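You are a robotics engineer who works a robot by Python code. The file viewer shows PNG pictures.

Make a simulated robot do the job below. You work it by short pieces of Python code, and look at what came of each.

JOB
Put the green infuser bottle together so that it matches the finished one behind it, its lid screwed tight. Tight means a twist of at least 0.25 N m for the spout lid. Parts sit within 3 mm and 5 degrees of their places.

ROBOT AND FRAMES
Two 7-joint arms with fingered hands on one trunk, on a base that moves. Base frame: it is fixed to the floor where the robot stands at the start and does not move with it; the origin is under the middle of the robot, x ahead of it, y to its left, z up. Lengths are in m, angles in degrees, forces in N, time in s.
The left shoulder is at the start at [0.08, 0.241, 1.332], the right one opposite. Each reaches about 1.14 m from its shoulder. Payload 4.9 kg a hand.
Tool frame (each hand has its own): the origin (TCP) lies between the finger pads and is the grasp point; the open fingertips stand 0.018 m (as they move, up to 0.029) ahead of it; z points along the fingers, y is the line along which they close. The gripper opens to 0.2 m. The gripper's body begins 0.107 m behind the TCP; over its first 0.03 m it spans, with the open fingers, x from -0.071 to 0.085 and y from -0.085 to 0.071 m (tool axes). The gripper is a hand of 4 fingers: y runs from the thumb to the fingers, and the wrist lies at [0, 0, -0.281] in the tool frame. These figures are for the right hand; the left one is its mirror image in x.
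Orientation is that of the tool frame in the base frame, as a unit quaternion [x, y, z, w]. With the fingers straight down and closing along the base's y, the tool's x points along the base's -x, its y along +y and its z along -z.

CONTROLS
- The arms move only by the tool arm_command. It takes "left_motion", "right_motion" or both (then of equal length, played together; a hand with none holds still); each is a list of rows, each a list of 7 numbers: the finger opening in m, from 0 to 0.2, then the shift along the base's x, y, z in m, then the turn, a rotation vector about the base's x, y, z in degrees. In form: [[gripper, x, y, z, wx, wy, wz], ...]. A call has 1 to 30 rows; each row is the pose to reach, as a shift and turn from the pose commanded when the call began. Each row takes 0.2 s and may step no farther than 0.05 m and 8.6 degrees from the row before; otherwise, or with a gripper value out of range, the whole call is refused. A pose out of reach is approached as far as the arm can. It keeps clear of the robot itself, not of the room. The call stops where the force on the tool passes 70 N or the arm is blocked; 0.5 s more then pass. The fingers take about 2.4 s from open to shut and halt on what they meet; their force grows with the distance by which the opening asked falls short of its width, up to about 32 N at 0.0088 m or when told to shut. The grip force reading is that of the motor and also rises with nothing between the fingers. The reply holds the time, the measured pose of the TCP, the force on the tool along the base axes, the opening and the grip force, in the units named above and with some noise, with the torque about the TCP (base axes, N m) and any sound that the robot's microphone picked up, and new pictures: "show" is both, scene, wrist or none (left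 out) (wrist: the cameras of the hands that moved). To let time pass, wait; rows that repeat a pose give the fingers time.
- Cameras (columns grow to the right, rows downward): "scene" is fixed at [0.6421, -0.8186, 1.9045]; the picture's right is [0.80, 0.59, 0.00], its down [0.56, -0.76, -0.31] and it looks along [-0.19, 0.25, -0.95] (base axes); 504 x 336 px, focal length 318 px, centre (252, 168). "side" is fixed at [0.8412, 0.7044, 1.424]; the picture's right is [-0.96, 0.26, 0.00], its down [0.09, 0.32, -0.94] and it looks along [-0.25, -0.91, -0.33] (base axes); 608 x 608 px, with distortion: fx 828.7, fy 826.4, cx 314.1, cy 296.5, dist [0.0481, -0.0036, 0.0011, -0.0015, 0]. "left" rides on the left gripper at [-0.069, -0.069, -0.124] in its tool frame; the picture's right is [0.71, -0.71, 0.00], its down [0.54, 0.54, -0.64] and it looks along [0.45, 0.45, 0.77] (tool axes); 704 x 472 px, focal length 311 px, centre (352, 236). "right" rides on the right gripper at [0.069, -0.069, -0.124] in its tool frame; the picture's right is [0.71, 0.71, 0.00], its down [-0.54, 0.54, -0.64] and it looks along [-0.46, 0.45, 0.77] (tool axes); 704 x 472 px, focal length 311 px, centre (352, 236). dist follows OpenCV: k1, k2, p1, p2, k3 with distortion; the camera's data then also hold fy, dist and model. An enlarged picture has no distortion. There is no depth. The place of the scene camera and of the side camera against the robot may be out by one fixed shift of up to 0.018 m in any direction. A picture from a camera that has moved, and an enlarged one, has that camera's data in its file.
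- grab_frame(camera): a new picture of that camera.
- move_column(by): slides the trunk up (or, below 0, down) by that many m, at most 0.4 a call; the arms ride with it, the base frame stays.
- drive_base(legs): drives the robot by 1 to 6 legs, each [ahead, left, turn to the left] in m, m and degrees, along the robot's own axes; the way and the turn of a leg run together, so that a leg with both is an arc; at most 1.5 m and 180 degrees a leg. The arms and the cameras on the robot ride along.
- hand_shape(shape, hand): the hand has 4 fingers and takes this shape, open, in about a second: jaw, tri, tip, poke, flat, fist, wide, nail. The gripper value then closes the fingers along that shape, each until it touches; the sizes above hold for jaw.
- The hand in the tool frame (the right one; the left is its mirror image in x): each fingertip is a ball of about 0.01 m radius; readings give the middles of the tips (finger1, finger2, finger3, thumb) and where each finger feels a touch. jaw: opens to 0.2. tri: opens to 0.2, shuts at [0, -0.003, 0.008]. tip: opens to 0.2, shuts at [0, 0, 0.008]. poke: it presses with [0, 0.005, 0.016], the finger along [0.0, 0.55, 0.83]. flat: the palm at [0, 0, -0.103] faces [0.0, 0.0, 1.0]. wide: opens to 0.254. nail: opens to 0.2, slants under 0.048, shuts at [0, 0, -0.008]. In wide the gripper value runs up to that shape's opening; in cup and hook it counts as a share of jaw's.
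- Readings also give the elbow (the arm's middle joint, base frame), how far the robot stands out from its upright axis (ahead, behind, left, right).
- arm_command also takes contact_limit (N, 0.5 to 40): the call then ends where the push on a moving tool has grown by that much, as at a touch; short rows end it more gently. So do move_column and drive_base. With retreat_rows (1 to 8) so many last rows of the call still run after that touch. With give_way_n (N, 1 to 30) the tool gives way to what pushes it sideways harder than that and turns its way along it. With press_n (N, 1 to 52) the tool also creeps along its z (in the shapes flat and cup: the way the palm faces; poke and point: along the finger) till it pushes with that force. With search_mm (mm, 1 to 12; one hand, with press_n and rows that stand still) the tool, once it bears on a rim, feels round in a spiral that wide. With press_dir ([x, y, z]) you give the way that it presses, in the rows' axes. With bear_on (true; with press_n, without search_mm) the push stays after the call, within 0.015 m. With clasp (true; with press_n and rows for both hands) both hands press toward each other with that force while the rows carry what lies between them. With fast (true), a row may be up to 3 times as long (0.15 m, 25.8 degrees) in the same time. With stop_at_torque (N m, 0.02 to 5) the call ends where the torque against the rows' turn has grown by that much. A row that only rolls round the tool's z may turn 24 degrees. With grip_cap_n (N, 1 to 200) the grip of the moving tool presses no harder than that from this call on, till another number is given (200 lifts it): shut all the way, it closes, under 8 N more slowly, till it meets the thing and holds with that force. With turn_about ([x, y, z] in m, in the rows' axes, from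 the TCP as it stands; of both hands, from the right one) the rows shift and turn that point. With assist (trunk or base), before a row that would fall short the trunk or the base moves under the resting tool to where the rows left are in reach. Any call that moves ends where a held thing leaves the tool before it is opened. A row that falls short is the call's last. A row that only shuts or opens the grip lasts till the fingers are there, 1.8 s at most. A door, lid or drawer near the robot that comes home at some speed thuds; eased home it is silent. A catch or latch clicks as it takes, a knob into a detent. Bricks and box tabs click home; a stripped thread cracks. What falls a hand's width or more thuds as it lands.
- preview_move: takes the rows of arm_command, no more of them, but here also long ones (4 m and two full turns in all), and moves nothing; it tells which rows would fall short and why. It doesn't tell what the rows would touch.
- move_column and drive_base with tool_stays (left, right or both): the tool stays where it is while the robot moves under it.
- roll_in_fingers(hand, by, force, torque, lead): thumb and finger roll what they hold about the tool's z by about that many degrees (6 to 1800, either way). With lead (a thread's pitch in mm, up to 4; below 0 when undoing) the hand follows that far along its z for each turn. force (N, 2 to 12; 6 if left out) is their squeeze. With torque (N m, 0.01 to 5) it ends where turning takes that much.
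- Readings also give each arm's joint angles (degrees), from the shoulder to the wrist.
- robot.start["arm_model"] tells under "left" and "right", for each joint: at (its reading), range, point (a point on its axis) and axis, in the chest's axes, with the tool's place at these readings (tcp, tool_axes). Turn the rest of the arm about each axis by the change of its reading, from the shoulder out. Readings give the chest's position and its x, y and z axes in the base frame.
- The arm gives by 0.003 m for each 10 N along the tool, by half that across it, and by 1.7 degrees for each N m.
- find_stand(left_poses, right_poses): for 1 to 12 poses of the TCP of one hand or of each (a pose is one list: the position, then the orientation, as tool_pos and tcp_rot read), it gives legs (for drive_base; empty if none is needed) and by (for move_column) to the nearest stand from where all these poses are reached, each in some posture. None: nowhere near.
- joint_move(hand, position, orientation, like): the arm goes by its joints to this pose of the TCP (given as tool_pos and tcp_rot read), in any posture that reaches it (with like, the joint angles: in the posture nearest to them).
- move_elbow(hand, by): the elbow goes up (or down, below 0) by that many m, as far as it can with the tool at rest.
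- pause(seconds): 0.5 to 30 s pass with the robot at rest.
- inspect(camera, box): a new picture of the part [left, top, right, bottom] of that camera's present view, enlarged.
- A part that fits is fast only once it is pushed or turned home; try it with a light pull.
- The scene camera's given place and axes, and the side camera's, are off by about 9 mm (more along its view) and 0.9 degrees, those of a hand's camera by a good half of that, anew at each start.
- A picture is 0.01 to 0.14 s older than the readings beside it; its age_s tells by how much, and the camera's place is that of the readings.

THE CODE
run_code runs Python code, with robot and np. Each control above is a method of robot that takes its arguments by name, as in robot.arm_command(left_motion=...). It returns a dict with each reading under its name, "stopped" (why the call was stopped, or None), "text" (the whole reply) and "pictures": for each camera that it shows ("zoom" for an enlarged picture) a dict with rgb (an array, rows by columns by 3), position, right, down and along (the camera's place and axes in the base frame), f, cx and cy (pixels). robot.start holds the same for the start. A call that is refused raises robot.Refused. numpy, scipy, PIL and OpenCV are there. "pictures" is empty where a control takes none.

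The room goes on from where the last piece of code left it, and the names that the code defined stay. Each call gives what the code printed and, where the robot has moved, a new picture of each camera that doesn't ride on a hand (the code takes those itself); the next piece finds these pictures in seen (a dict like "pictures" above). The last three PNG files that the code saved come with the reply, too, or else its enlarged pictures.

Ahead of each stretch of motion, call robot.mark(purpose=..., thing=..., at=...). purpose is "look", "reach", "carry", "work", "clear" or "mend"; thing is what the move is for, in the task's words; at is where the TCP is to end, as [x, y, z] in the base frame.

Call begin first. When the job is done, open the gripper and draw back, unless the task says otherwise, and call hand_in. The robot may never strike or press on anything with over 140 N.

Request:
begin()

```text
The code runs in /workdir/runs/start0.
time: 0.0
left_tool_pos: [0.7256, -0.0572, 1.2519]
left_tcp_rot: [-0.001, 1.0, 0.002, 0.0]
left_contact_force: [0.8, 0.0, -0.2]
left_wrist_torque: [0.0, 0.03, 0.03]
left_gripper_width: 0.1999
left_finger_force: 0.1
left_shape: jaw
left_fingertips: [[-0.11, -0.0006, 0.0083], [-0.0002, 0.1106, 0.0082], [0.1095, 0.0008, 0.0077], [-0.0002, -0.11, 0.0078]]
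left_joint angles: [8.4, 91.4, -63.9, 74.9, 84.1, -115.4, 155.5]
left_elbow: [0.5269, 0.2695, 1.3604]
right_tool_pos: [0.2875, -0.8627, 1.1719]
right_tcp_rot: [-0.001, 1.0, 0.001, -0.001]
right_contact_force: [0.7, -0.1, 0.5]
right_wrist_torque: [0.0, -0.01, -0.01]
right_gripper_width: 0.1998
right_finger_force: 0.1
right_shape: jaw
right_fingertips: [[0.1084, -0.0004, 0.0084], [-0.0002, 0.1097, 0.0082], [-0.109, 0.0005, 0.0082], [-0.0005, -0.1099, 0.0081]]
right_joint angles: [27.7, 102.9, 87.9, 91.1, 77.3, 91.8, -29.2]
right_elbow: [0.4492, -0.4779, 1.436]
trunk travel left (down, up): [-0.35, 0.49]
robot x, y, heading: [-0.0012, 0.003, 0.2]
stands out: [0.847, 0.3, 0.354, 0.984]
chest position: [0.0053, -0.0037, 1.3308]
chest axes: [[1.0, 0.0, -0.0048], [0.0, 1.0, 0.0026], [0.0048, -0.0026, 1.0]]
at 0 s; pictures: scene, side
```

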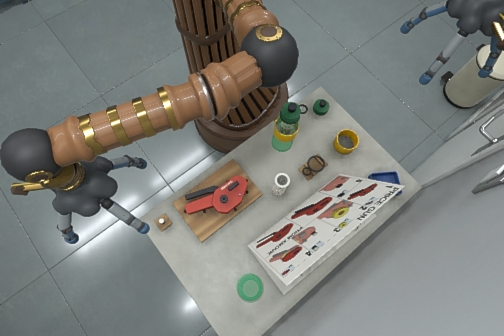

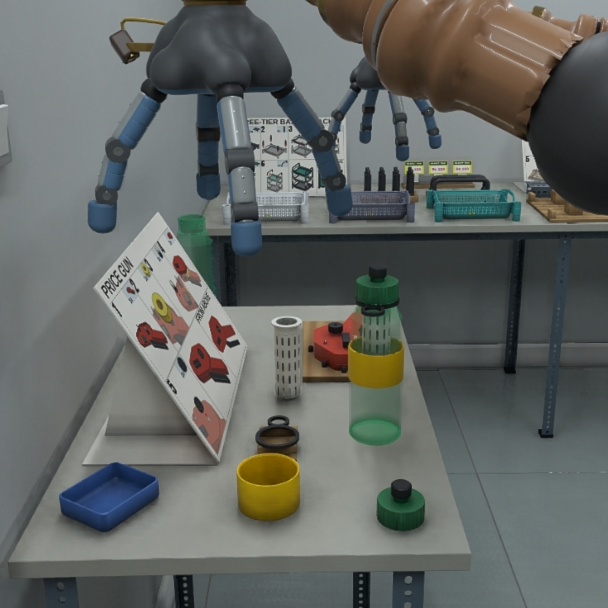

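```python
print(robot.start.keys())
for k,v in robot.start['pictures'].items():
    print(k,{a:b for a,b in v.items() if a!='rgb'})
print(robot.start['arm_model'])
r=robot.inspect(camera='side',box=[220,250,450,550])
r=robot.inspect(camera='scene',box=[255,85,375,205])
r=robot.inspect(camera='scene',box=[140,80,430,336])
```

```text
dict_keys(['stopped', 'text', 'time', 'left_tool_pos', 'left_tcp_rot', 'left_contact_force', 'left_wrist_torque', 'left_gripper_width', 'left_finger_force', 'left_shape', 'left_fingertips', 'left_joint angles', 'left_elbow', 'right_tool_pos', 'right_tcp_rot', 'right_contact_force', 'right_wrist_torque', 'right_gripper_width', 'right_finger_force', 'right_shape', 'right_fingertips', 'right_joint angles', 'right_elbow', 'trunk travel left (down, up)', 'robot x, y, heading', 'stands out', 'chest position', 'chest axes', 'pictures', 'arm_model'])
scene {'position': array([ 0.6421, -0.8186,  1.9045]), 'right': array([0.8048, 0.5936, 0.    ]), 'down': array([ 0.5634, -0.7638, -0.3149]), 'along': array([-0.1869,  0.2534, -0.9491]), 'f': 317.8, 'cx': 252.0, 'cy': 168.0, 'age_s': 0.05}
right {'position': array([ 0.2194, -0.9325,  1.2958]), 'right': array([-7.078e-01,  7.064e-01,  5.000e-04]), 'down': array([0.5414, 0.5419, 0.6428]), 'along': array([ 0.4538,  0.4554, -0.766 ]), 'f': 311.3, 'cx': 352.0, 'cy': 236.0, 'age_s': 0.036}
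left {'position': array([ 0.7952, -0.1278,  1.3744]), 'right': array([-0.7059, -0.7083, -0.0014]), 'down': array([-0.5416,  0.5385,  0.6455]), 'along': array([-0.4565,  0.4564, -0.7637]), 'f': 311.3, 'cx': 352.0, 'cy': 236.0, 'age_s': 0.041}
side {'position': array([0.8412, 0.7044, 1.424 ]), 'right': array([-0.9649,  0.2627,  0.    ]), 'down': array([ 0.0874,  0.3209, -0.9431]), 'along': array([-0.2477, -0.9099, -0.3326]), 'f': 828.7, 'cx': 314.1, 'cy': 296.5, 'fy': 826.4, 'dist': array([ 0.0481, -0.0036,  0.0011, -0.0015,  0.    ]), 'model': 'radial', 'age_s': 0.047}
{'left': {'at': [8.42, 91.42, -63.9, 74.94, 84.1, -115.41, 155.54], 'range': [[-107.0, 107.0], [-66.0, 124.0], [-147.0, 147.0], [2.0, 147.0], [-164.0, 164.0], [-115.0, 115.0], [-172.0, 172.0]], 'point': [[0.073, 0.2447, 0.1102], [0.0736, 0.2444, -0.0001], [0.2062, 0.264, 0.0038], [0.5207, 0.2731, 0.0313], [0.608, 0.1801, 0.0851], [0.7122, -0.0501, 0.2073], [0.7128, -0.0504, 0.1373]], 'axis': [[-0.0048, 0.0026, 1.0], [0.1464, -0.9892, 0.0033], [-0.9888, -0.1464, -0.0292], [0.0908, -0.4343, -0.8962], [-0.3714, 0.8202, -0.4351], [-0.9098, -0.415, -0.0058], [-0.0081, 0.0036, 1.0]], 'slides': [False, False, False, False, False, False, False], 'tcp': [0.7145, -0.0511, -0.0734], 'tool_axes': [[-1.0, -0.001, -0.0081], [-0.001, 1.0, -0.0036], [0.0081, -0.0036, -1.0]]}, 'right': {'at': [27.66, 102.88, 87.91, 91.07, 77.31, 91.83, -29.17], 'range': [[-107.0, 107.0], [-66.0, 124.0], [-147.0, 147.0], [2.0, 147.0], [-164.0, 164.0], [-115.0, 115.0], [-172.0, 172.0]], 'point': [[0.073, -0.2372, 0.1114], [0.0736, -0.2375, 0.0011], [0.1893, -0.2981, 0.0317], [0.4397, -0.4761, 0.1046], [0.4107, -0.6108, 0.1182], [0.2739, -0.8558, 0.127], [0.2745, -0.8561, 0.057]], 'axis': [[0.0048, -0.0026, -1.0], [-0.4643, -0.8857, 0.0], [0.8623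, -0.452, 0.2282], [0.185, -0.1382, -0.973], [-0.4873, -0.8727, 0.0313], [0.8732, -0.4873, 0.0096], [0.0086, -0.0041, -1.0]], 'slides': [False, False, False, False, False, False, False], 'tcp': [0.2763, -0.8569, -0.1537], 'tool_axes': [[-1.0, -0.0001, -0.0086], [-0.0001, 1.0, -0.0041], [0.0086, -0.0041, -1.0]]}}
at 0 s; pictures: 002_zoom.png, 003_zoom.png, 004_zoom.png
```

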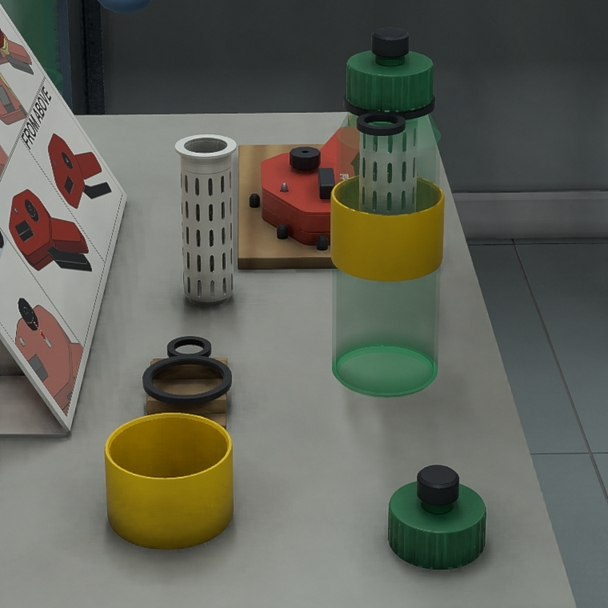

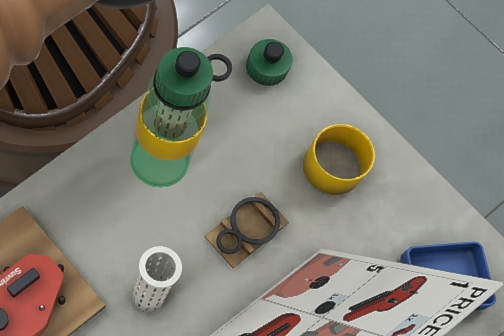

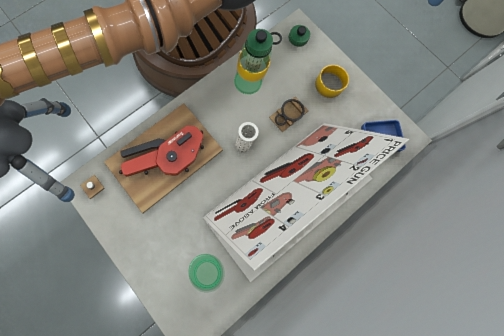

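```python
from PIL import Image
import cv2
def save(p,name,scale=1):
    im=Image.fromarray(p['rgb'])
    if scale!=1: im=im.resize((int(im.width*scale),int(im.height*scale)),Image.LANCZOS)
    im.save(name)
L0=robot.grab_frame(camera='left')['pictures']['left']
R0=robot.grab_frame(camera='right')['pictures']['right']
save(L0,'l0.png',1.5); save(R0,'r0.png',1.5)
S0=robot.grab_frame(camera='scene')['pictures']['scene']
save(S0,'s0.png',2)
```

```text
at 0 s; pictures: l0.png, r0.png, s0.png
```

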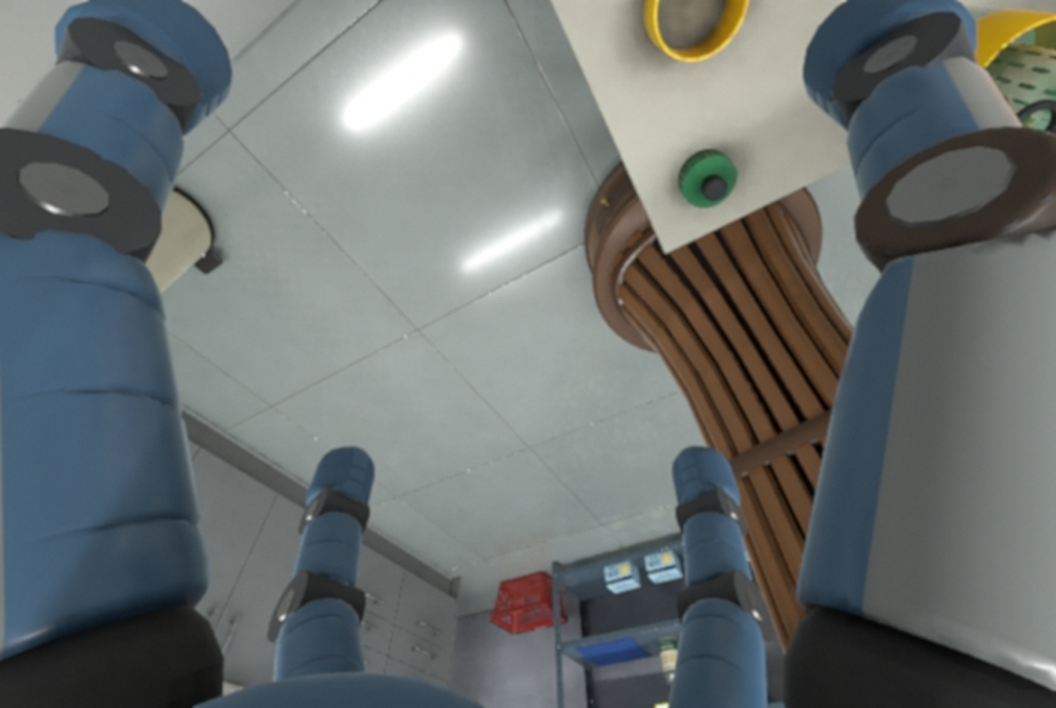

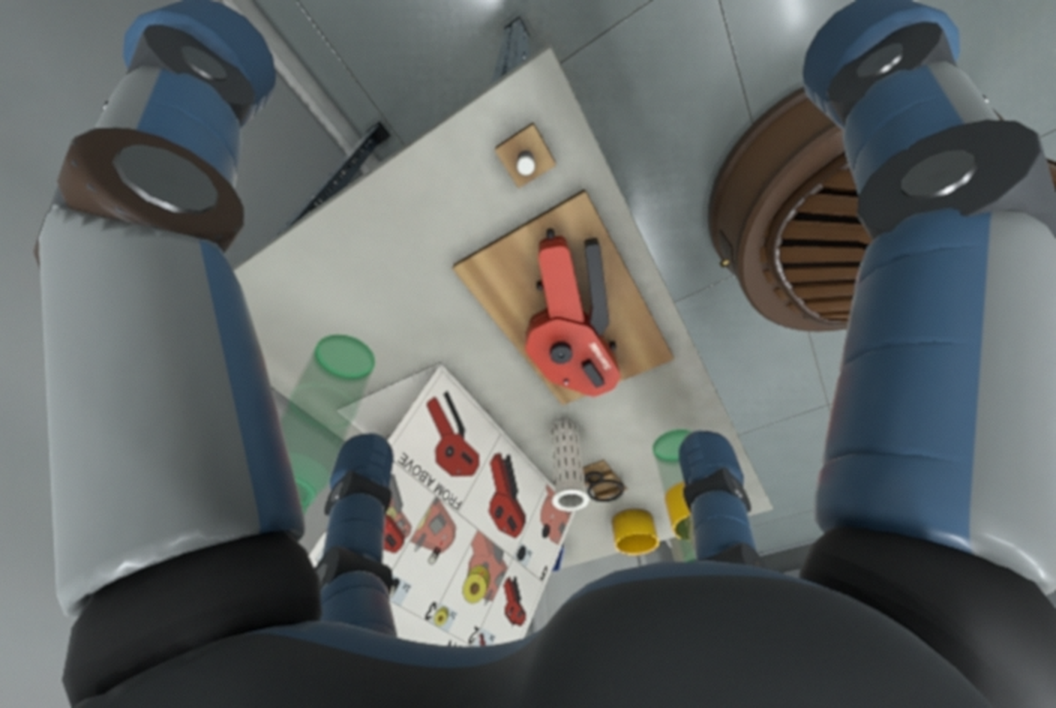

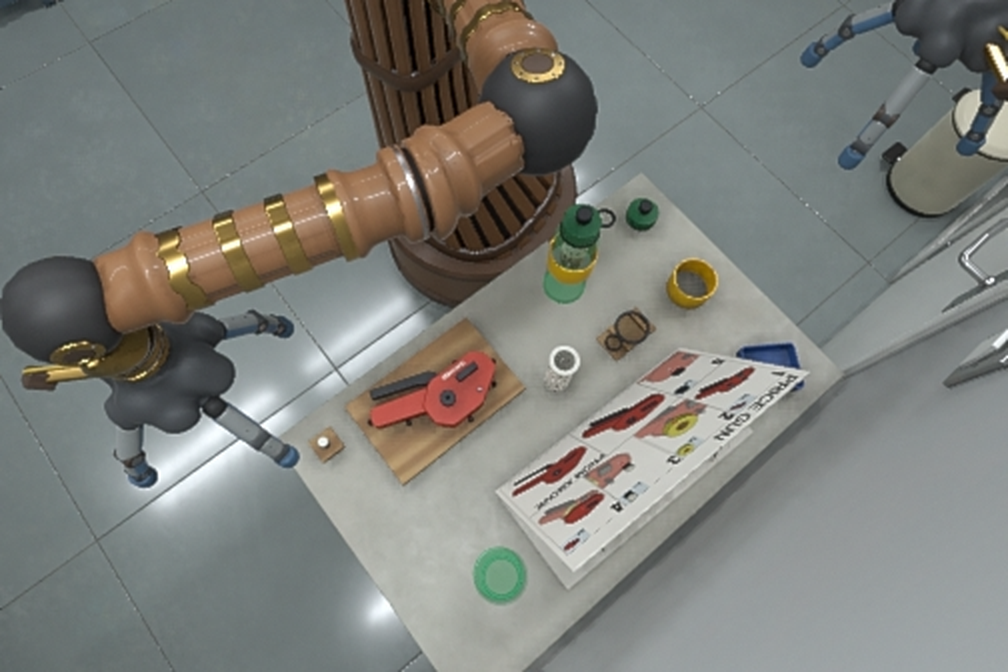

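```python
Z={}
def zoom(cam,box,name=None):
    p=robot.inspect(camera=cam,box=box)['pictures']['zoom']
    if name: Z[name]=p
    print(name,p['rgb'].shape,{a:b for a,b in p.items() if a!='rgb'})
    return p
zoom('side',[325,255,425,355],'fin_top')
zoom('side',[325,345,430,450],'fin_bot')
zoom('side',[150,200,255,305],'body_side')
```

```text
fin_top (608, 608, 3) {'position': array([0.8412, 0.7044, 1.424 ]), 'right': array([-0.9649,  0.2627,  0.    ]), 'down': array([ 0.0874,  0.3209, -0.9431]), 'along': array([-0.2477, -0.9099, -0.3326]), 'f': 5027.7, 'cx': -65.5, 'cy': 252.3, 'age_s': 0.047}
fin_bot (608, 608, 3) {'position': array([0.8412, 0.7044, 1.424 ]), 'right': array([-0.9649,  0.2627,  0.    ]), 'down': array([ 0.0874,  0.3209, -0.9431]), 'along': array([-0.2477, -0.9099, -0.3326]), 'f': 4794.6, 'cx': -62.7, 'cy': -280.9, 'age_s': 0.047}
body_side (608, 608, 3) {'position': array([0.8412, 0.7044, 1.424 ]), 'right': array([-0.9649,  0.2627,  0.    ]), 'down': array([ 0.0874,  0.3209, -0.9431]), 'along': array([-0.2477, -0.9099, -0.3326]), 'f': 4790.9, 'cx': 947.4, 'cy': 558.8, 'age_s': 0.047}
at 0 s; pictures: 008_zoom.png, 009_zoom.png, 010_zoom.png
```

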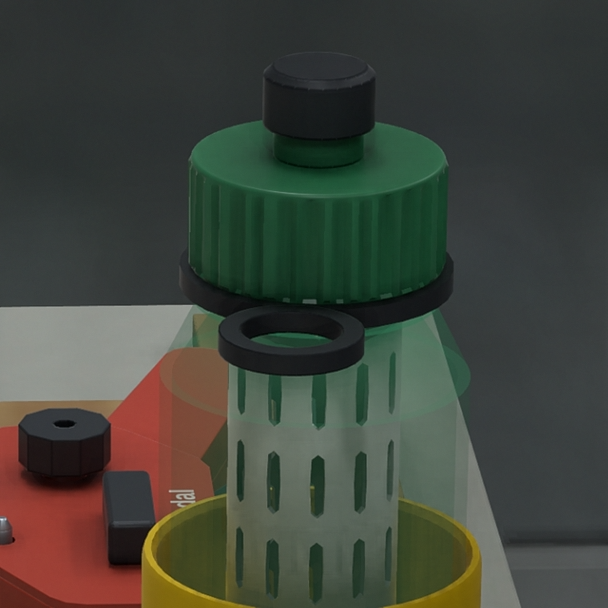

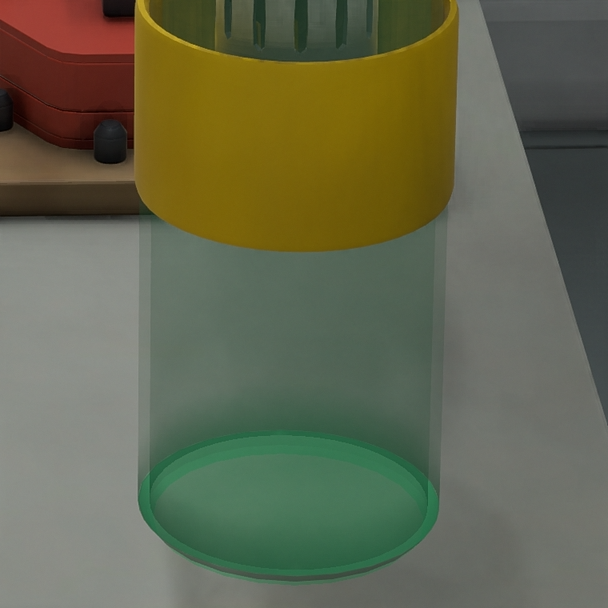

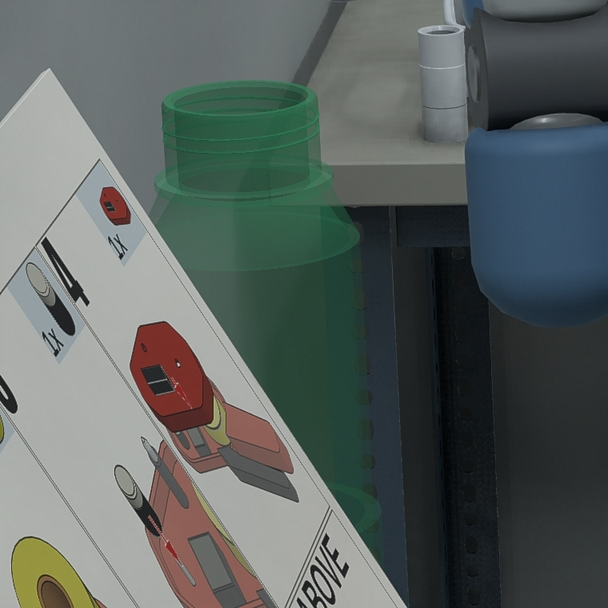

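```python
zoom('side',[240,305,340,405],'inf_side')
zoom('side',[225,405,335,525],'ring_side')
zoom('side',[350,455,450,555],'lid_side')
```

```text
inf_side (608, 608, 3) {'position': array([0.8412, 0.7044, 1.424 ]), 'right': array([-0.9649,  0.2627,  0.    ]), 'down': array([ 0.0874,  0.3209, -0.9431]), 'along': array([-0.2477, -0.9099, -0.3326]), 'f': 5031.8, 'cx': 450.0, 'cy': -51.7, 'age_s': 0.047}
ring_side (608, 608, 3) {'position': array([0.8412, 0.7044, 1.424 ]), 'right': array([-0.9649,  0.2627,  0.    ]), 'down': array([ 0.0874,  0.3209, -0.9431]), 'along': array([-0.2477, -0.9099, -0.3326]), 'f': 4215.2, 'cx': 476.9, 'cy': -552.3, 'age_s': 0.047}
lid_side (608, 608, 3) {'position': array([0.8412, 0.7044, 1.424 ]), 'right': array([-0.9649,  0.2627,  0.    ]), 'down': array([ 0.0874,  0.3209, -0.9431]), 'along': array([-0.2477, -0.9099, -0.3326]), 'f': 5052.6, 'cx': -218.5, 'cy': -965.0, 'age_s': 0.047}
at 0 s; pictures: 011_zoom.png, 012_zoom.png, 013_zoom.png
```

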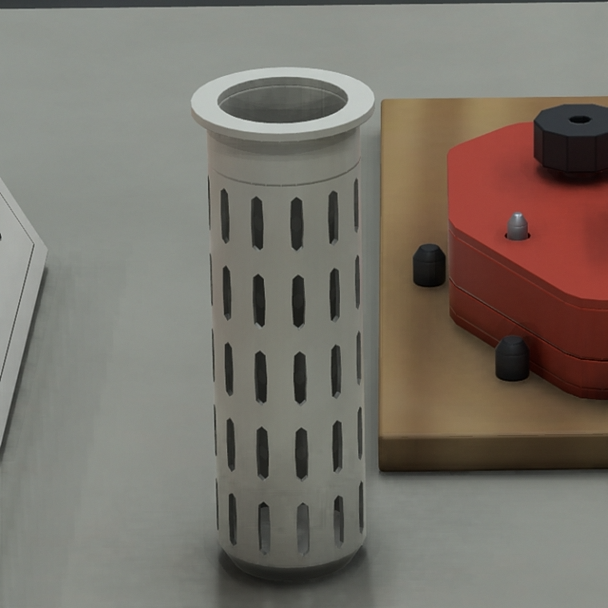

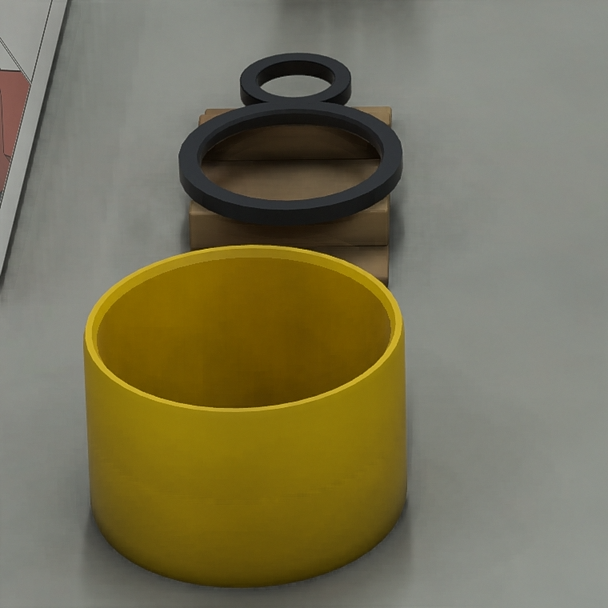

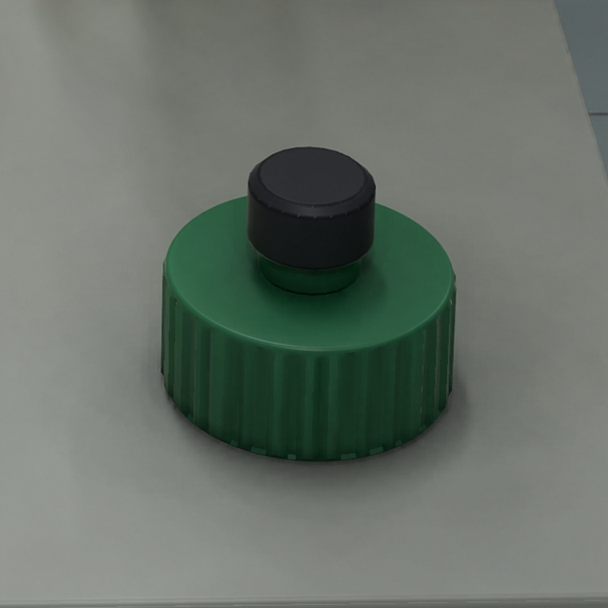

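```python
zoom('scene',[255,92,345,152],'fin_scene')
zoom('scene',[262,140,352,200],'ring_scene')
zoom('scene',[208,260,292,316],'body_scene')
```

```text
fin_scene (336, 504, 3) {'position': array([ 0.6421, -0.8186,  1.9045]), 'right': array([0.8048, 0.5936, 0.    ]), 'down': array([ 0.5634, -0.7638, -0.3149]), 'along': array([-0.1869,  0.2534, -0.9491]), 'f': 1779.8, 'cx': -16.8, 'cy': 425.6, 'age_s': 0.05}
ring_scene (336, 504, 3) {'position': array([ 0.6421, -0.8186,  1.9045]), 'right': array([0.8048, 0.5936, 0.    ]), 'down': array([ 0.5634, -0.7638, -0.3149]), 'along': array([-0.1869,  0.2534, -0.9491]), 'f': 1779.8, 'cx': -56.0, 'cy': 156.8, 'age_s': 0.05}
body_scene (336, 504, 3) {'position': array([ 0.6421, -0.8186,  1.9045]), 'right': array([0.8048, 0.5936, 0.    ]), 'down': array([ 0.5634, -0.7638, -0.3149]), 'along': array([-0.1869,  0.2534, -0.9491]), 'f': 1907.0, 'cx': 264.0, 'cy': -552.0, 'age_s': 0.05}
at 0 s; pictures: 014_zoom.png, 015_zoom.png, 016_zoom.png
```

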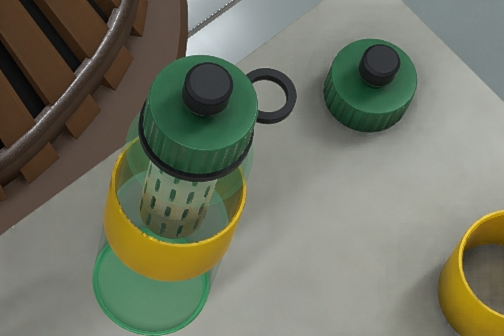

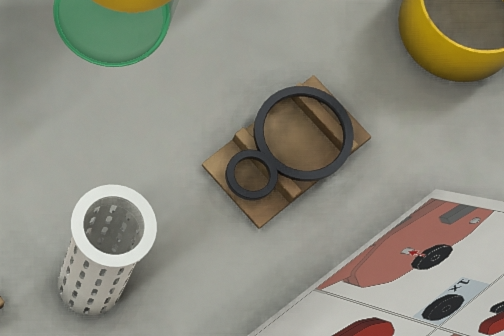

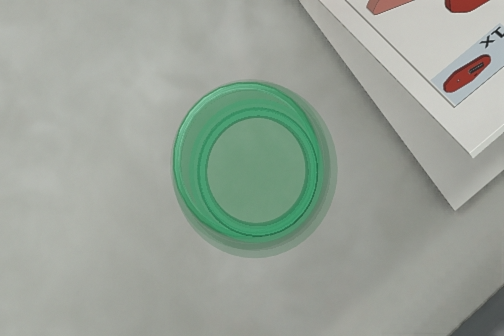

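```python
def ray(p,u,v):
    x=(u-p['cx'])/p['f']; y=(v-p['cy'])/p.get('fy',p['f'])
    if 'dist' in p:
        K=np.array([[p['f'],0,p['cx']],[0,p['fy'],p['cy']],[0,0,1]])
        x,y=cv2.undistortPoints(np.array([[[u,v]]],float),K,np.array(p['dist']))[0,0]
    d=np.array(p['along'])+x*np.array(p['right'])+y*np.array(p['down'])
    return np.array(p['position']),d/np.linalg.norm(d)
def proj(p,X):
    X=np.atleast_2d(X)-np.array(p['position'])
    z=X@p['along']; x=X@p['right']/z; y=X@p['down']/z
    if 'dist' in p:
        k1,k2,p1,p2,k3=p['dist']; r2=x*x+y*y; k=1+k1*r2+k2*r2**2+k3*r2**3
        x,y=x*k+2*p1*x*y+p2*(r2+2*x*x),y*k+p1*(r2+2*y*y)+2*p2*x*y
    return np.stack([p['cx']+p['f']*x,p['cy']+p.get('fy',p['f'])*y],-1)
def tri(*obs):
    A=np.zeros((3,3));b=np.zeros(3);rs=[]
    for p,u,v in obs:
        o,d=ray(p,u,v);M=np.eye(3)-np.outer(d,d);A+=M;b+=M@o;rs.append((o,M))
    X=np.linalg.solve(A,b)
    return X,[round(float(np.linalg.norm(M@(X-o))),4) for o,M in rs]
def onz(p,u,v,z):
    o,d=ray(p,u,v);return o+d*(z-o[2])/d[2]
np.set_printoptions(precision=4,suppress=True,linewidth=160)
print('lid',tri((Z['lid_side'],312,175),(Z['fin_scene'],380,62)))
print('fin top',tri((Z['fin_top'],320,70),(Z['fin_scene'],208,87)))
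print('fin loop',tri((Z['fin_top'],292,331),(Z['fin_scene'],269,95)))
print('fin bot',tri((Z['fin_bot'],289,505),(Z['fin_scene'],152,278)))
print('inf',tri((Z['inf_side'],283,101),(Z['ring_scene'],114,224)))
print('ring',tri((Z['ring_side'],291,153),(Z['ring_scene'],304,132)))
print('loop',tri((Z['ring_side'],296,73),(Z['ring_scene'],252,174)))
print('body',tri((Z['body_side'],240,98),(Z['body_scene'],258,171)))
print('lid by left',tri((Z['lid_side'],312,175),(L0,714/1.5,187/1.5)),tri((Z['fin_scene'],380,62),(L0,714/1.5,187/1.5)))
print('inf by right',tri((Z['inf_side'],283,101),(R0,570/1.5,499/1.5)),tri((Z['ring_scene'],114,224),(R0,570/1.5,499/1.5)))
print('body bot',tri((Z['body_scene'],247,160),(R0,345/1.5,357/1.5)))
```

```text
lid (array([ 0.4912, -0.1646,  0.8384]), [0.0033, 0.0033])
fin top (array([ 0.4573, -0.3711,  1.0671]), [0.0036, 0.0036])
fin loop (array([ 0.4773, -0.3291,  1.0182]), [0.0033, 0.0033])
fin bot (array([ 0.4522, -0.3712,  0.7985]), [0.0014, 0.0014])
inf (array([ 0.5516, -0.5338,  0.9319]), [0.0006, 0.0006])
ring (array([ 0.6047, -0.3751,  0.814 ]), [0.0005, 0.0005])
loop (array([ 0.5932, -0.4198,  0.816 ]), [0.0007, 0.0007])
body (array([ 0.6613, -0.8493,  1.0403]), [0.0003, 0.0003])
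lid by left (array([ 0.5043, -0.1372,  0.8546]), [0.0059, 0.0059]) (array([ 0.486 , -0.1403,  0.8016]), [0.004, 0.004])
inf by right (array([ 0.5608, -0.5069,  0.9446]), [0.0038, 0.0038]) (array([ 0.5502, -0.5368,  0.963 ]), [0.0077, 0.0077])
body bot (array([ 0.654 , -0.8405,  0.85  ]), [0.0153, 0.0153])
at 0 s; pictures: none, as the robot has not moved
```

```python
from scipy.spatial.transform import Rotation as Rot
st=robot.start
def tips_world(r,h):
    R=Rot.from_quat(r[h+'_tcp_rot']);return np.array(r[h+'_tool_pos'])+R.apply(np.array(r[h+'_fingertips']))
SD0=st['pictures']['side']
for h in('left','right'):
    T=tips_world(st,h);print(h,T);print('side',proj(SD0,T));print('scene',proj(S0,T))
def zoom(cam,box,name=None):
    p=robot.inspect(camera=cam,box=box)['pictures']['zoom']
    if name: Z[name]=p
    return p
def mark(p,pts,name,col=(255,0,0),s=1):
    im=p['rgb'].copy()
    if s!=1: im=cv2.resize(im,None,fx=s,fy=s,interpolation=cv2.INTER_CUBIC)
    for q in proj(p,np.array(pts)):
        cv2.drawMarker(im,(int(round(q[0]*s)),int(round(q[1]*s))),col,cv2.MARKER_CROSS,9,1)
    Image.fromarray(im).save(name)
TT=np.vstack([tips_world(st,'left'),tips_world(st,'right')])
mark(zoom('side',[70,30,370,330],'a'),TT,'a.png')
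mark(zoom('side',[320,70,450,200],'b'),TT,'b.png')
mark(zoom('scene',[384,10,504,90],'c'),TT,'c.png')
```

```text
left [[ 0.8356 -0.0575  1.2436]
 [ 0.7256  0.0534  1.2441]
 [ 0.6161 -0.0566  1.2442]
 [ 0.726  -0.1672  1.2437]]
side [[ 99.2421 214.2493]
 [241.6685 236.5289]
 [331.8209 200.0204]
 [203.0909 184.139 ]]
scene [[498.2672  60.9153]
 [475.354   11.0014]
 [418.2544  18.1851]
 [437.8816  68.8919]]
right [[ 0.1791 -0.8633  1.1637]
 [ 0.2875 -0.753   1.1639]
 [ 0.3965 -0.862   1.1635]
 [ 0.2882 -0.9726  1.1636]]
side [[426.4216 140.82  ]
 [395.134  151.9581]
 [323.0732 145.6386]
 [358.1826 135.2992]]
scene [[ 89.0066 170.6754]
 [152.3234 161.2417]
 [155.8205 223.1413]
 [ 88.29   233.9428]]
at 0 s; pictures: a.png, b.png, c.png
```

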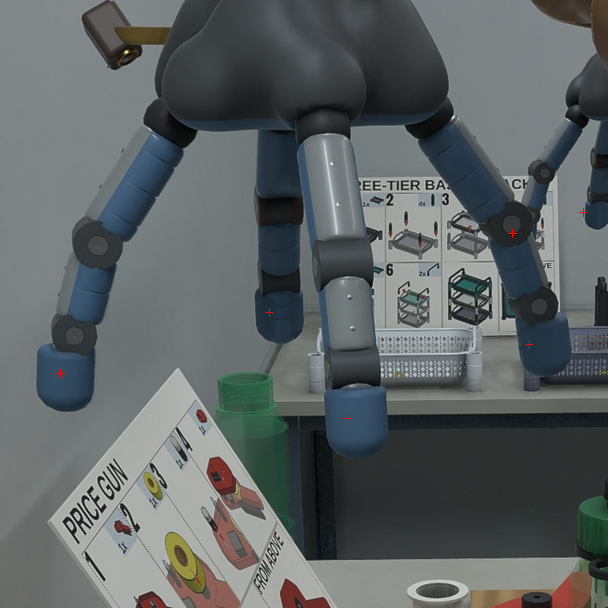

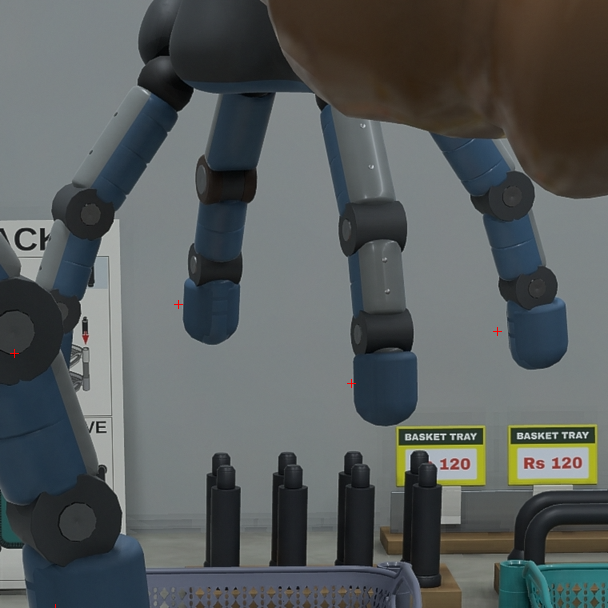

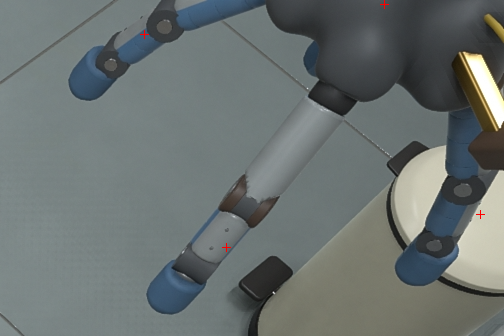

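```python
mark(zoom('scene',[50,145,200,245],'d'),TT,'d.png',s=2)
mark(zoom('scene',[130,150,280,250],'e'),TT,'e.png',s=2)
mark(zoom('right',[270,20,540,290],'f'),TT,'f.png',s=2)
```

```text
at 0 s; pictures: d.png, e.png, f.png
```

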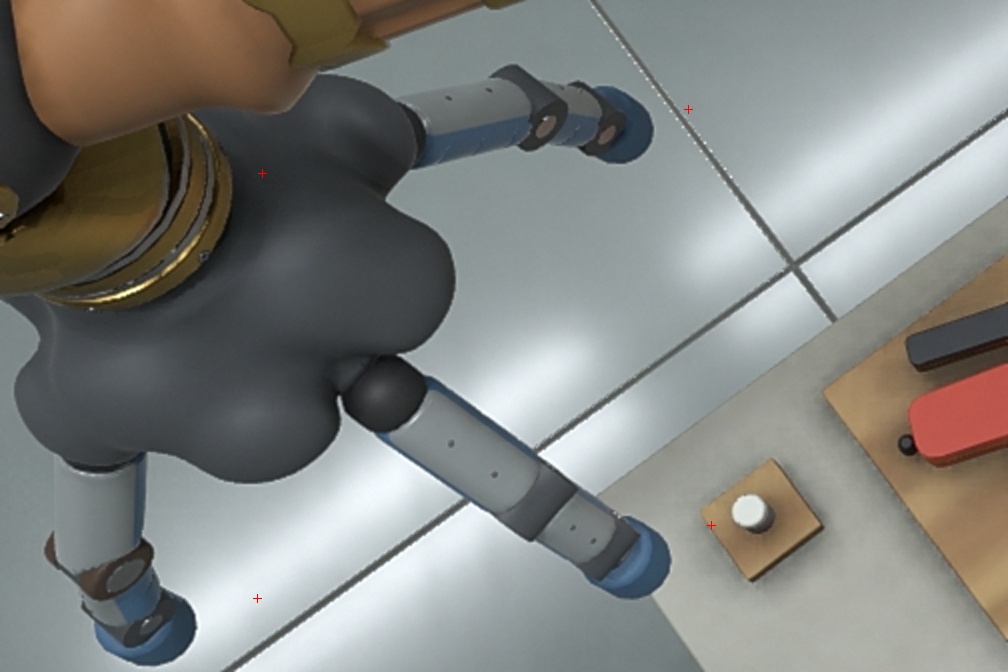

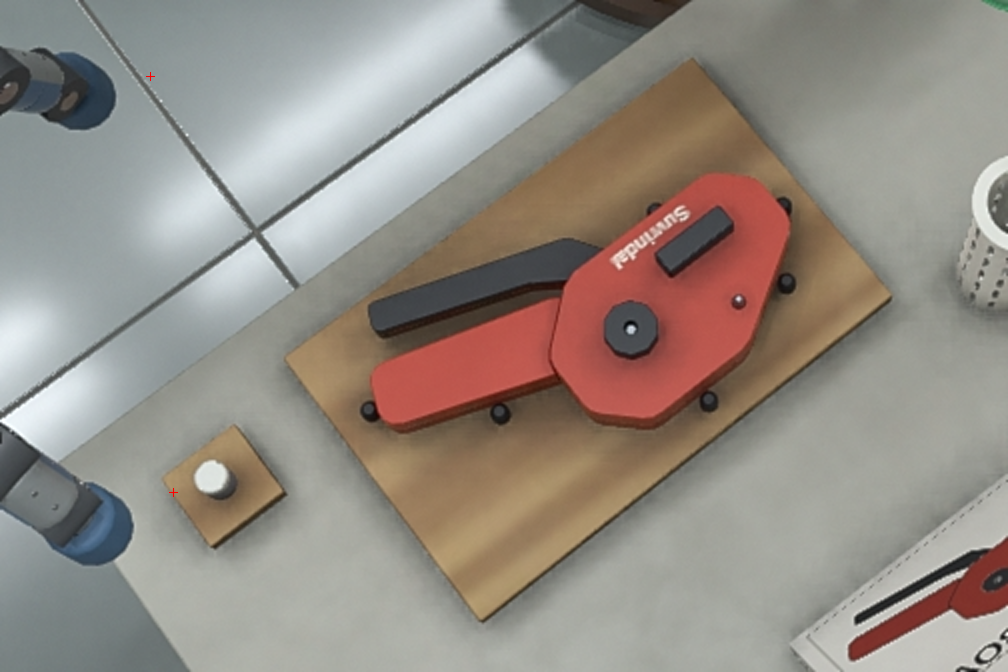

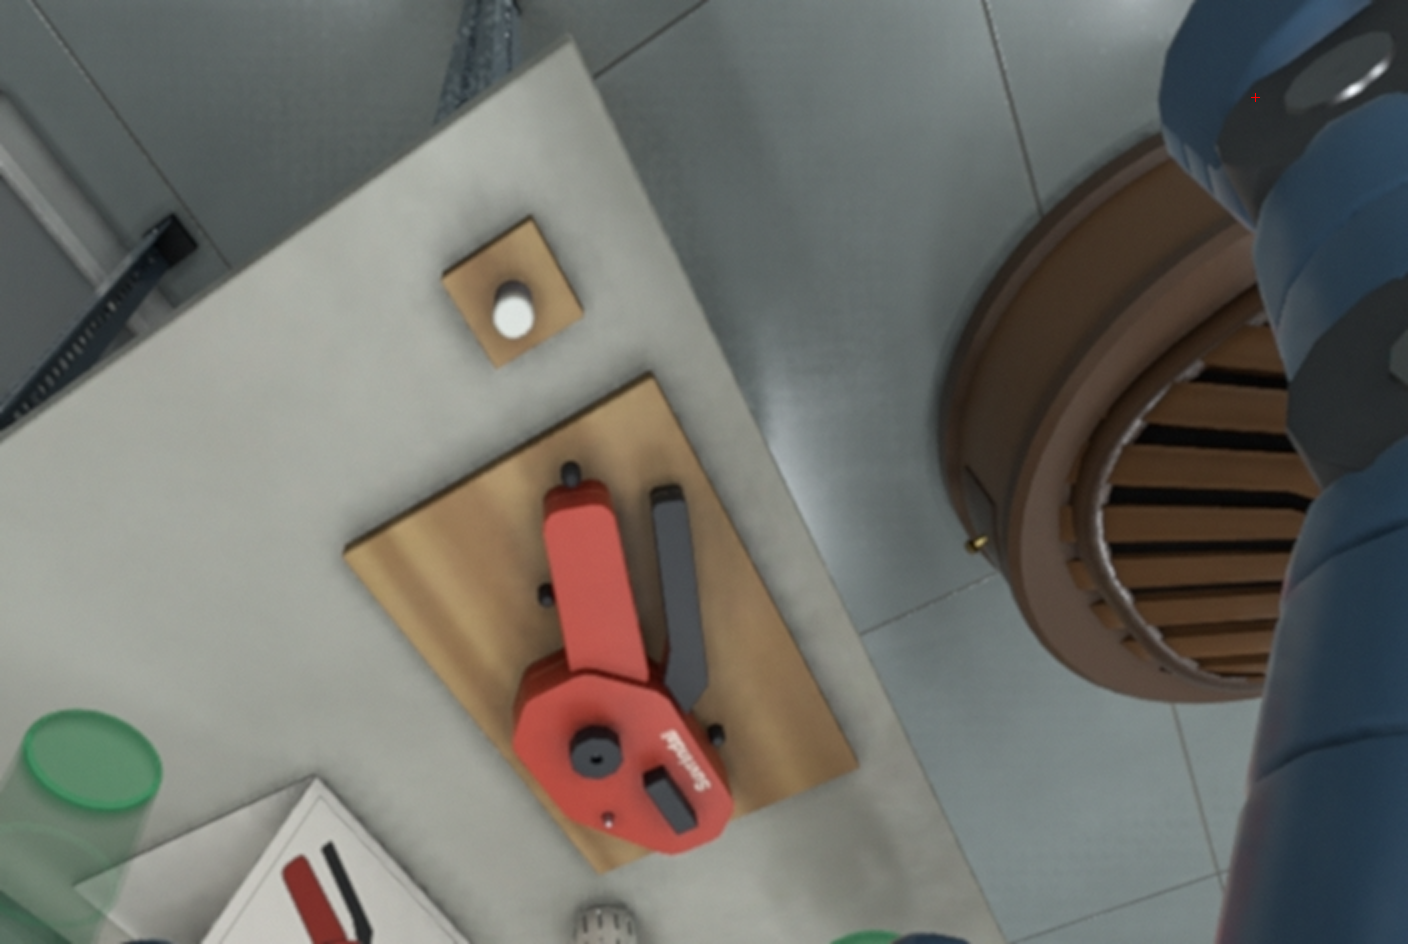

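```python
mark(zoom('left',[350,0,620,181],'g'),TT,'g.png',s=1.5)
mark(zoom('scene',[290,80,410,160],'h'),TT,'h.png',s=2)
a=zoom('left',[190,280,510,400],'i');b=zoom('right',[190,270,510,390],'j')
mark(a,TT,'i.png');mark(b,TT,'j.png')
Image.fromarray(np.vstack([np.array(Image.open('i.png')),np.array(Image.open('j.png'))])).save('ij.png')
import os;os.remove('i.png');os.remove('j.png')
print(a['rgb'].shape,b['rgb'].shape)
```

```text
(472, 704, 3) (472, 704, 3)
at 0 s; pictures: g.png, h.png, ij.png
```

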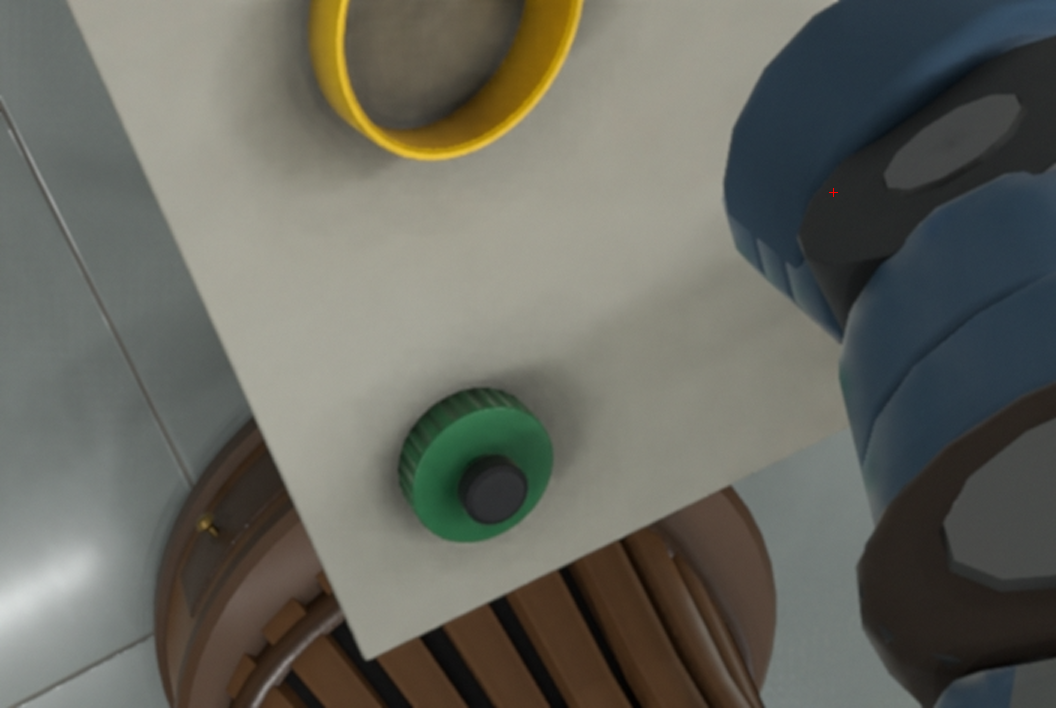

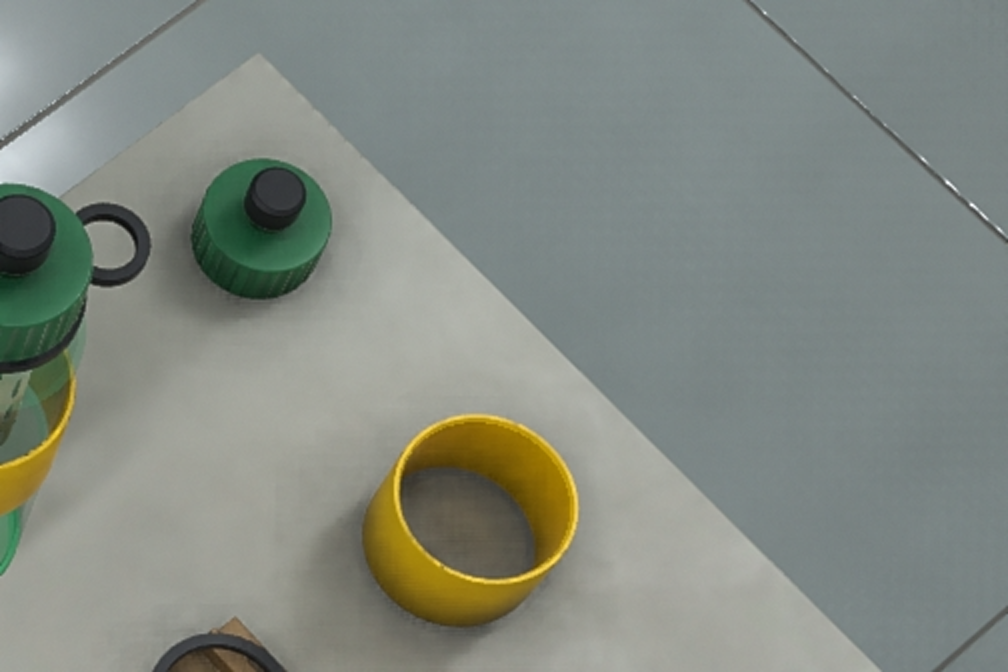

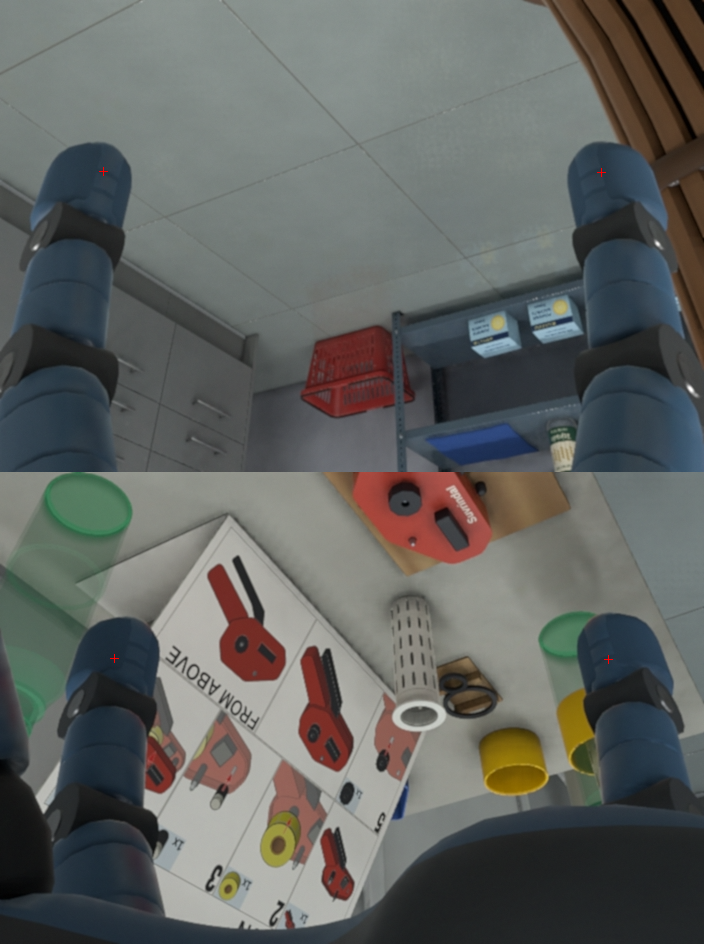

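```python
from scipy.optimize import least_squares
def pose(r,h): return np.array(r[h+'_tool_pos']),Rot.from_quat(r[h+'_tcp_rot'])
CAL={c:np.zeros(6) for c in('scene','side','left','right')}
def camR(p):
    M=np.stack([p['right'],p['down'],p['along']],1); U,_,Vt=np.linalg.svd(M); return U@Vt
def corr(p,c,cal=None):
    # correction is given in the camera's own axes
    x=CAL[c] if cal is None else cal
    M=camR(p);q=dict(p);q['position']=np.array(p['position'])+M@x[:3]
    M2=M@Rot.from_rotvec(x[3:]).as_matrix()
    q['right'],q['down'],q['along']=M2[:,0],M2[:,1],M2[:,2]
    return q
OB=[] # cam, picture, point name, u, v, sigma(px)
def ob(c,p,n,u,v,s=1,sig=1.5): OB.append((c,Z[p] if isinstance(p,str) else p,n,u/s,v/s,sig))
for n,u,v in[('L0',65,383),('L1',357,428),('L2',544,349),('L3',279,321)]: ob('side','a',n,u,v,1,2)
for n,u,v in[('R0',538,340),('R1',386,394),('R3',211,317)]: ob('side','b',n,u,v,1,3)
for n,u,v in[('L2',88,81),('L3',169,292),('L0',418,264)]: ob('scene','c',n,u,v,1,2)
for n,u,v in[('R1',617,126),('R2',632,560),('R3',156,625)]: ob('scene','d',n,u,v,2,2)
for n,u,v in[('L1',89,183),('L2',611,183)]: ob('left','i',n,u,v,1,4)
for n,u,v in[('R2',118,657-472),('R1',619,654-472)]: ob('right','j',n,u,v,1,4)
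for n,a,b in[('pin',(212,477),(513,318)),('A',(286,358),(653,376)),('B',(482,619),(345,552)),('C',(890,295),(604,873)),('D',(693,58),(857,766)),('knob',(631,328),(596,759)),('gpin',(738,299),(608,821))]:
    ob('scene','e',n,*a,2,1);ob('right','f',n,*b,2,1)
for n,u,v in[('C',381,437),('B',383,99),('knob',580,120),('gpin',517,213),('inf',283,101)]: ob('side','inf_side',n,u,v)
ob('scene','ring_scene','inf',114,224);ob('right','j','inf',419,715-472)
ob('side','lid_side','lid',312,175);ob('scene','h','lid',278,192,2,1);ob('left','g','lid',496,493,1.5,1.5)
ob('scene','h','corner',259,54,2,1);ob('left','g','corner',366,659,1.5,1.5);ob('side',SD0,'corner',469.5,555.5,1,1)
ob('side','ring_side','sleeve',244,328);ob('scene','h','sleeve',486,498,2,1);ob('right','j','sleeve',514,775-472,1,2)
ob('side','fin_top','fintop',320,70);ob('scene','fin_scene','fintop',208,87)
ob('side','fin_top','finloop',292,331);ob('scene','fin_scene','finloop',269,95)
ob('side','fin_bot','finbot',289,505,1,4);ob('scene','fin_scene','finbot',152,278,1,2)
ob('side','ring_side','ring',291,153);ob('scene','ring_scene','ring',304,132)
ob('side','ring_side','loop',296,73);ob('scene','ring_scene','loop',252,174)
ob('side','body_side','body',240,98);ob('scene','body_scene','body',258,171)
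ob('scene','body_scene','bodybot',247,160,1,2);ob('right','f','bodybot',92,760,2,1.5)
def solve():
    names=sorted({o[2] for o in OB if not(len(o[2])==2 and o[2][0] in'LR')})
    X0=[tri(*[(corr(o[1],o[0]),o[3],o[4]) for o in OB if o[2]==n])[0] for n in names]
    cams=list(CAL)
    def pts(x):
        P=dict(zip(names,x[26:].reshape(-1,3)))
        for h,k in(('left','L'),('right','R')):
            t,R=pose(st,h);sx=-1 if h=='left' else 1
            r=0.11+x[24];z=0.008+x[25]
            for i,d in enumerate([(sx*r,0,z),(0,r,z),(-sx*r,0,z),(0,-r,z)]):P[k+str(i)]=t+R.apply(d)
        return P
    def f(x):
        P=pts(x);res=[]
        for c,p,n,u,v,s in OB:
            i=cams.index(c);res+=list((proj(corr(p,c,x[6*i:6*i+6]),P[n])[0]-[u,v])/s)
        for i,c in enumerate(cams):
            res+=list(x[6*i:6*i+3]/(0.015 if i<2 else 0.004))+list(x[6*i+3:6*i+6]/np.radians(0.9 if i<2 else 0.5))
        res+=[(x[24]-0.002)/0.001,(x[25]+0.002)/0.001]
        res+=list((P['body'][:2]-P['bodybot'][:2])/0.0005)+list((P['fintop'][:2]-P['finbot'][:2])/0.0005)
        res+=[(P[k][2]-P['A'][2])/0.0005 for k in 'BCD']+[(P['bodybot'][2]-P['finbot'][2])/0.001]
        return np.array(res)
    s=least_squares(f,np.r_[np.concatenate([CAL[c] for c in cams]),0.002,-0.002,np.ravel(X0)],loss='soft_l1',x_scale=0.01)
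    for i,c in enumerate(cams):CAL[c]=s.x[6*i:6*i+6].copy();print(c,CAL[c][:3],np.degrees(CAL[c][3:]))
    print(s.x[24:26]);r=f(s.x)
    print('bad',[(o[0],o[2],r[2*i:2*i+2].round(1)) for i,o in enumerate(OB) if abs(r[2*i:2*i+2]).max()>1.5])
    P=pts(s.x)
    for n in names:print(n,P[n])
    return P
P=solve()
```

```text
scene [ 0.0069 -0.0016 -0.0049] [ 0.9059  1.4165 -0.8804]
side [ 0.004  -0.0033  0.0007] [ 0.1611 -0.674   0.271 ]
left [ 0.0019 -0.0005  0.0051] [-0.1969 -0.0857  0.312 ]
right [-0.0028  0.0009 -0.0032] [-0.5449  0.1075  0.2929]
[ 0.002 -0.002]
bad [('right', 'C', array([-2. , -0.5])), ('side', 'corner', array([ 1.5, -0.8])), ('scene', 'fintop', array([ 0.2, -2.1])), ('scene', 'finbot', array([-0.5,  2. ]))]
A [ 0.3066 -0.7632  0.8319]
B [ 0.4697 -0.8037  0.832 ]
C [ 0.5338 -0.5481  0.8319]
D [ 0.3712 -0.5079  0.8319]
body [ 0.6781 -0.8196  1.0579]
bodybot [ 0.6783 -0.8196  0.8255]
corner [ 0.4564 -0.0443  0.8185]
finbot [ 0.4736 -0.3436  0.8253]
finloop [ 0.4939 -0.3017  1.0372]
fintop [ 0.4736 -0.3439  1.0842]
gpin [ 0.478  -0.6066  0.8703]
inf [ 0.5697 -0.5044  0.9527]
knob [ 0.4462 -0.6514  0.8793]
lid [ 0.5106 -0.1344  0.8681]
loop [ 0.6111 -0.3881  0.8428]
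pin [ 0.3256 -0.8305  0.8586]
ring [ 0.6223 -0.3434  0.8415]
sleeve [ 0.6632 -0.2078  0.8698]
at 0 s; pictures: none, as the robot has not moved
```

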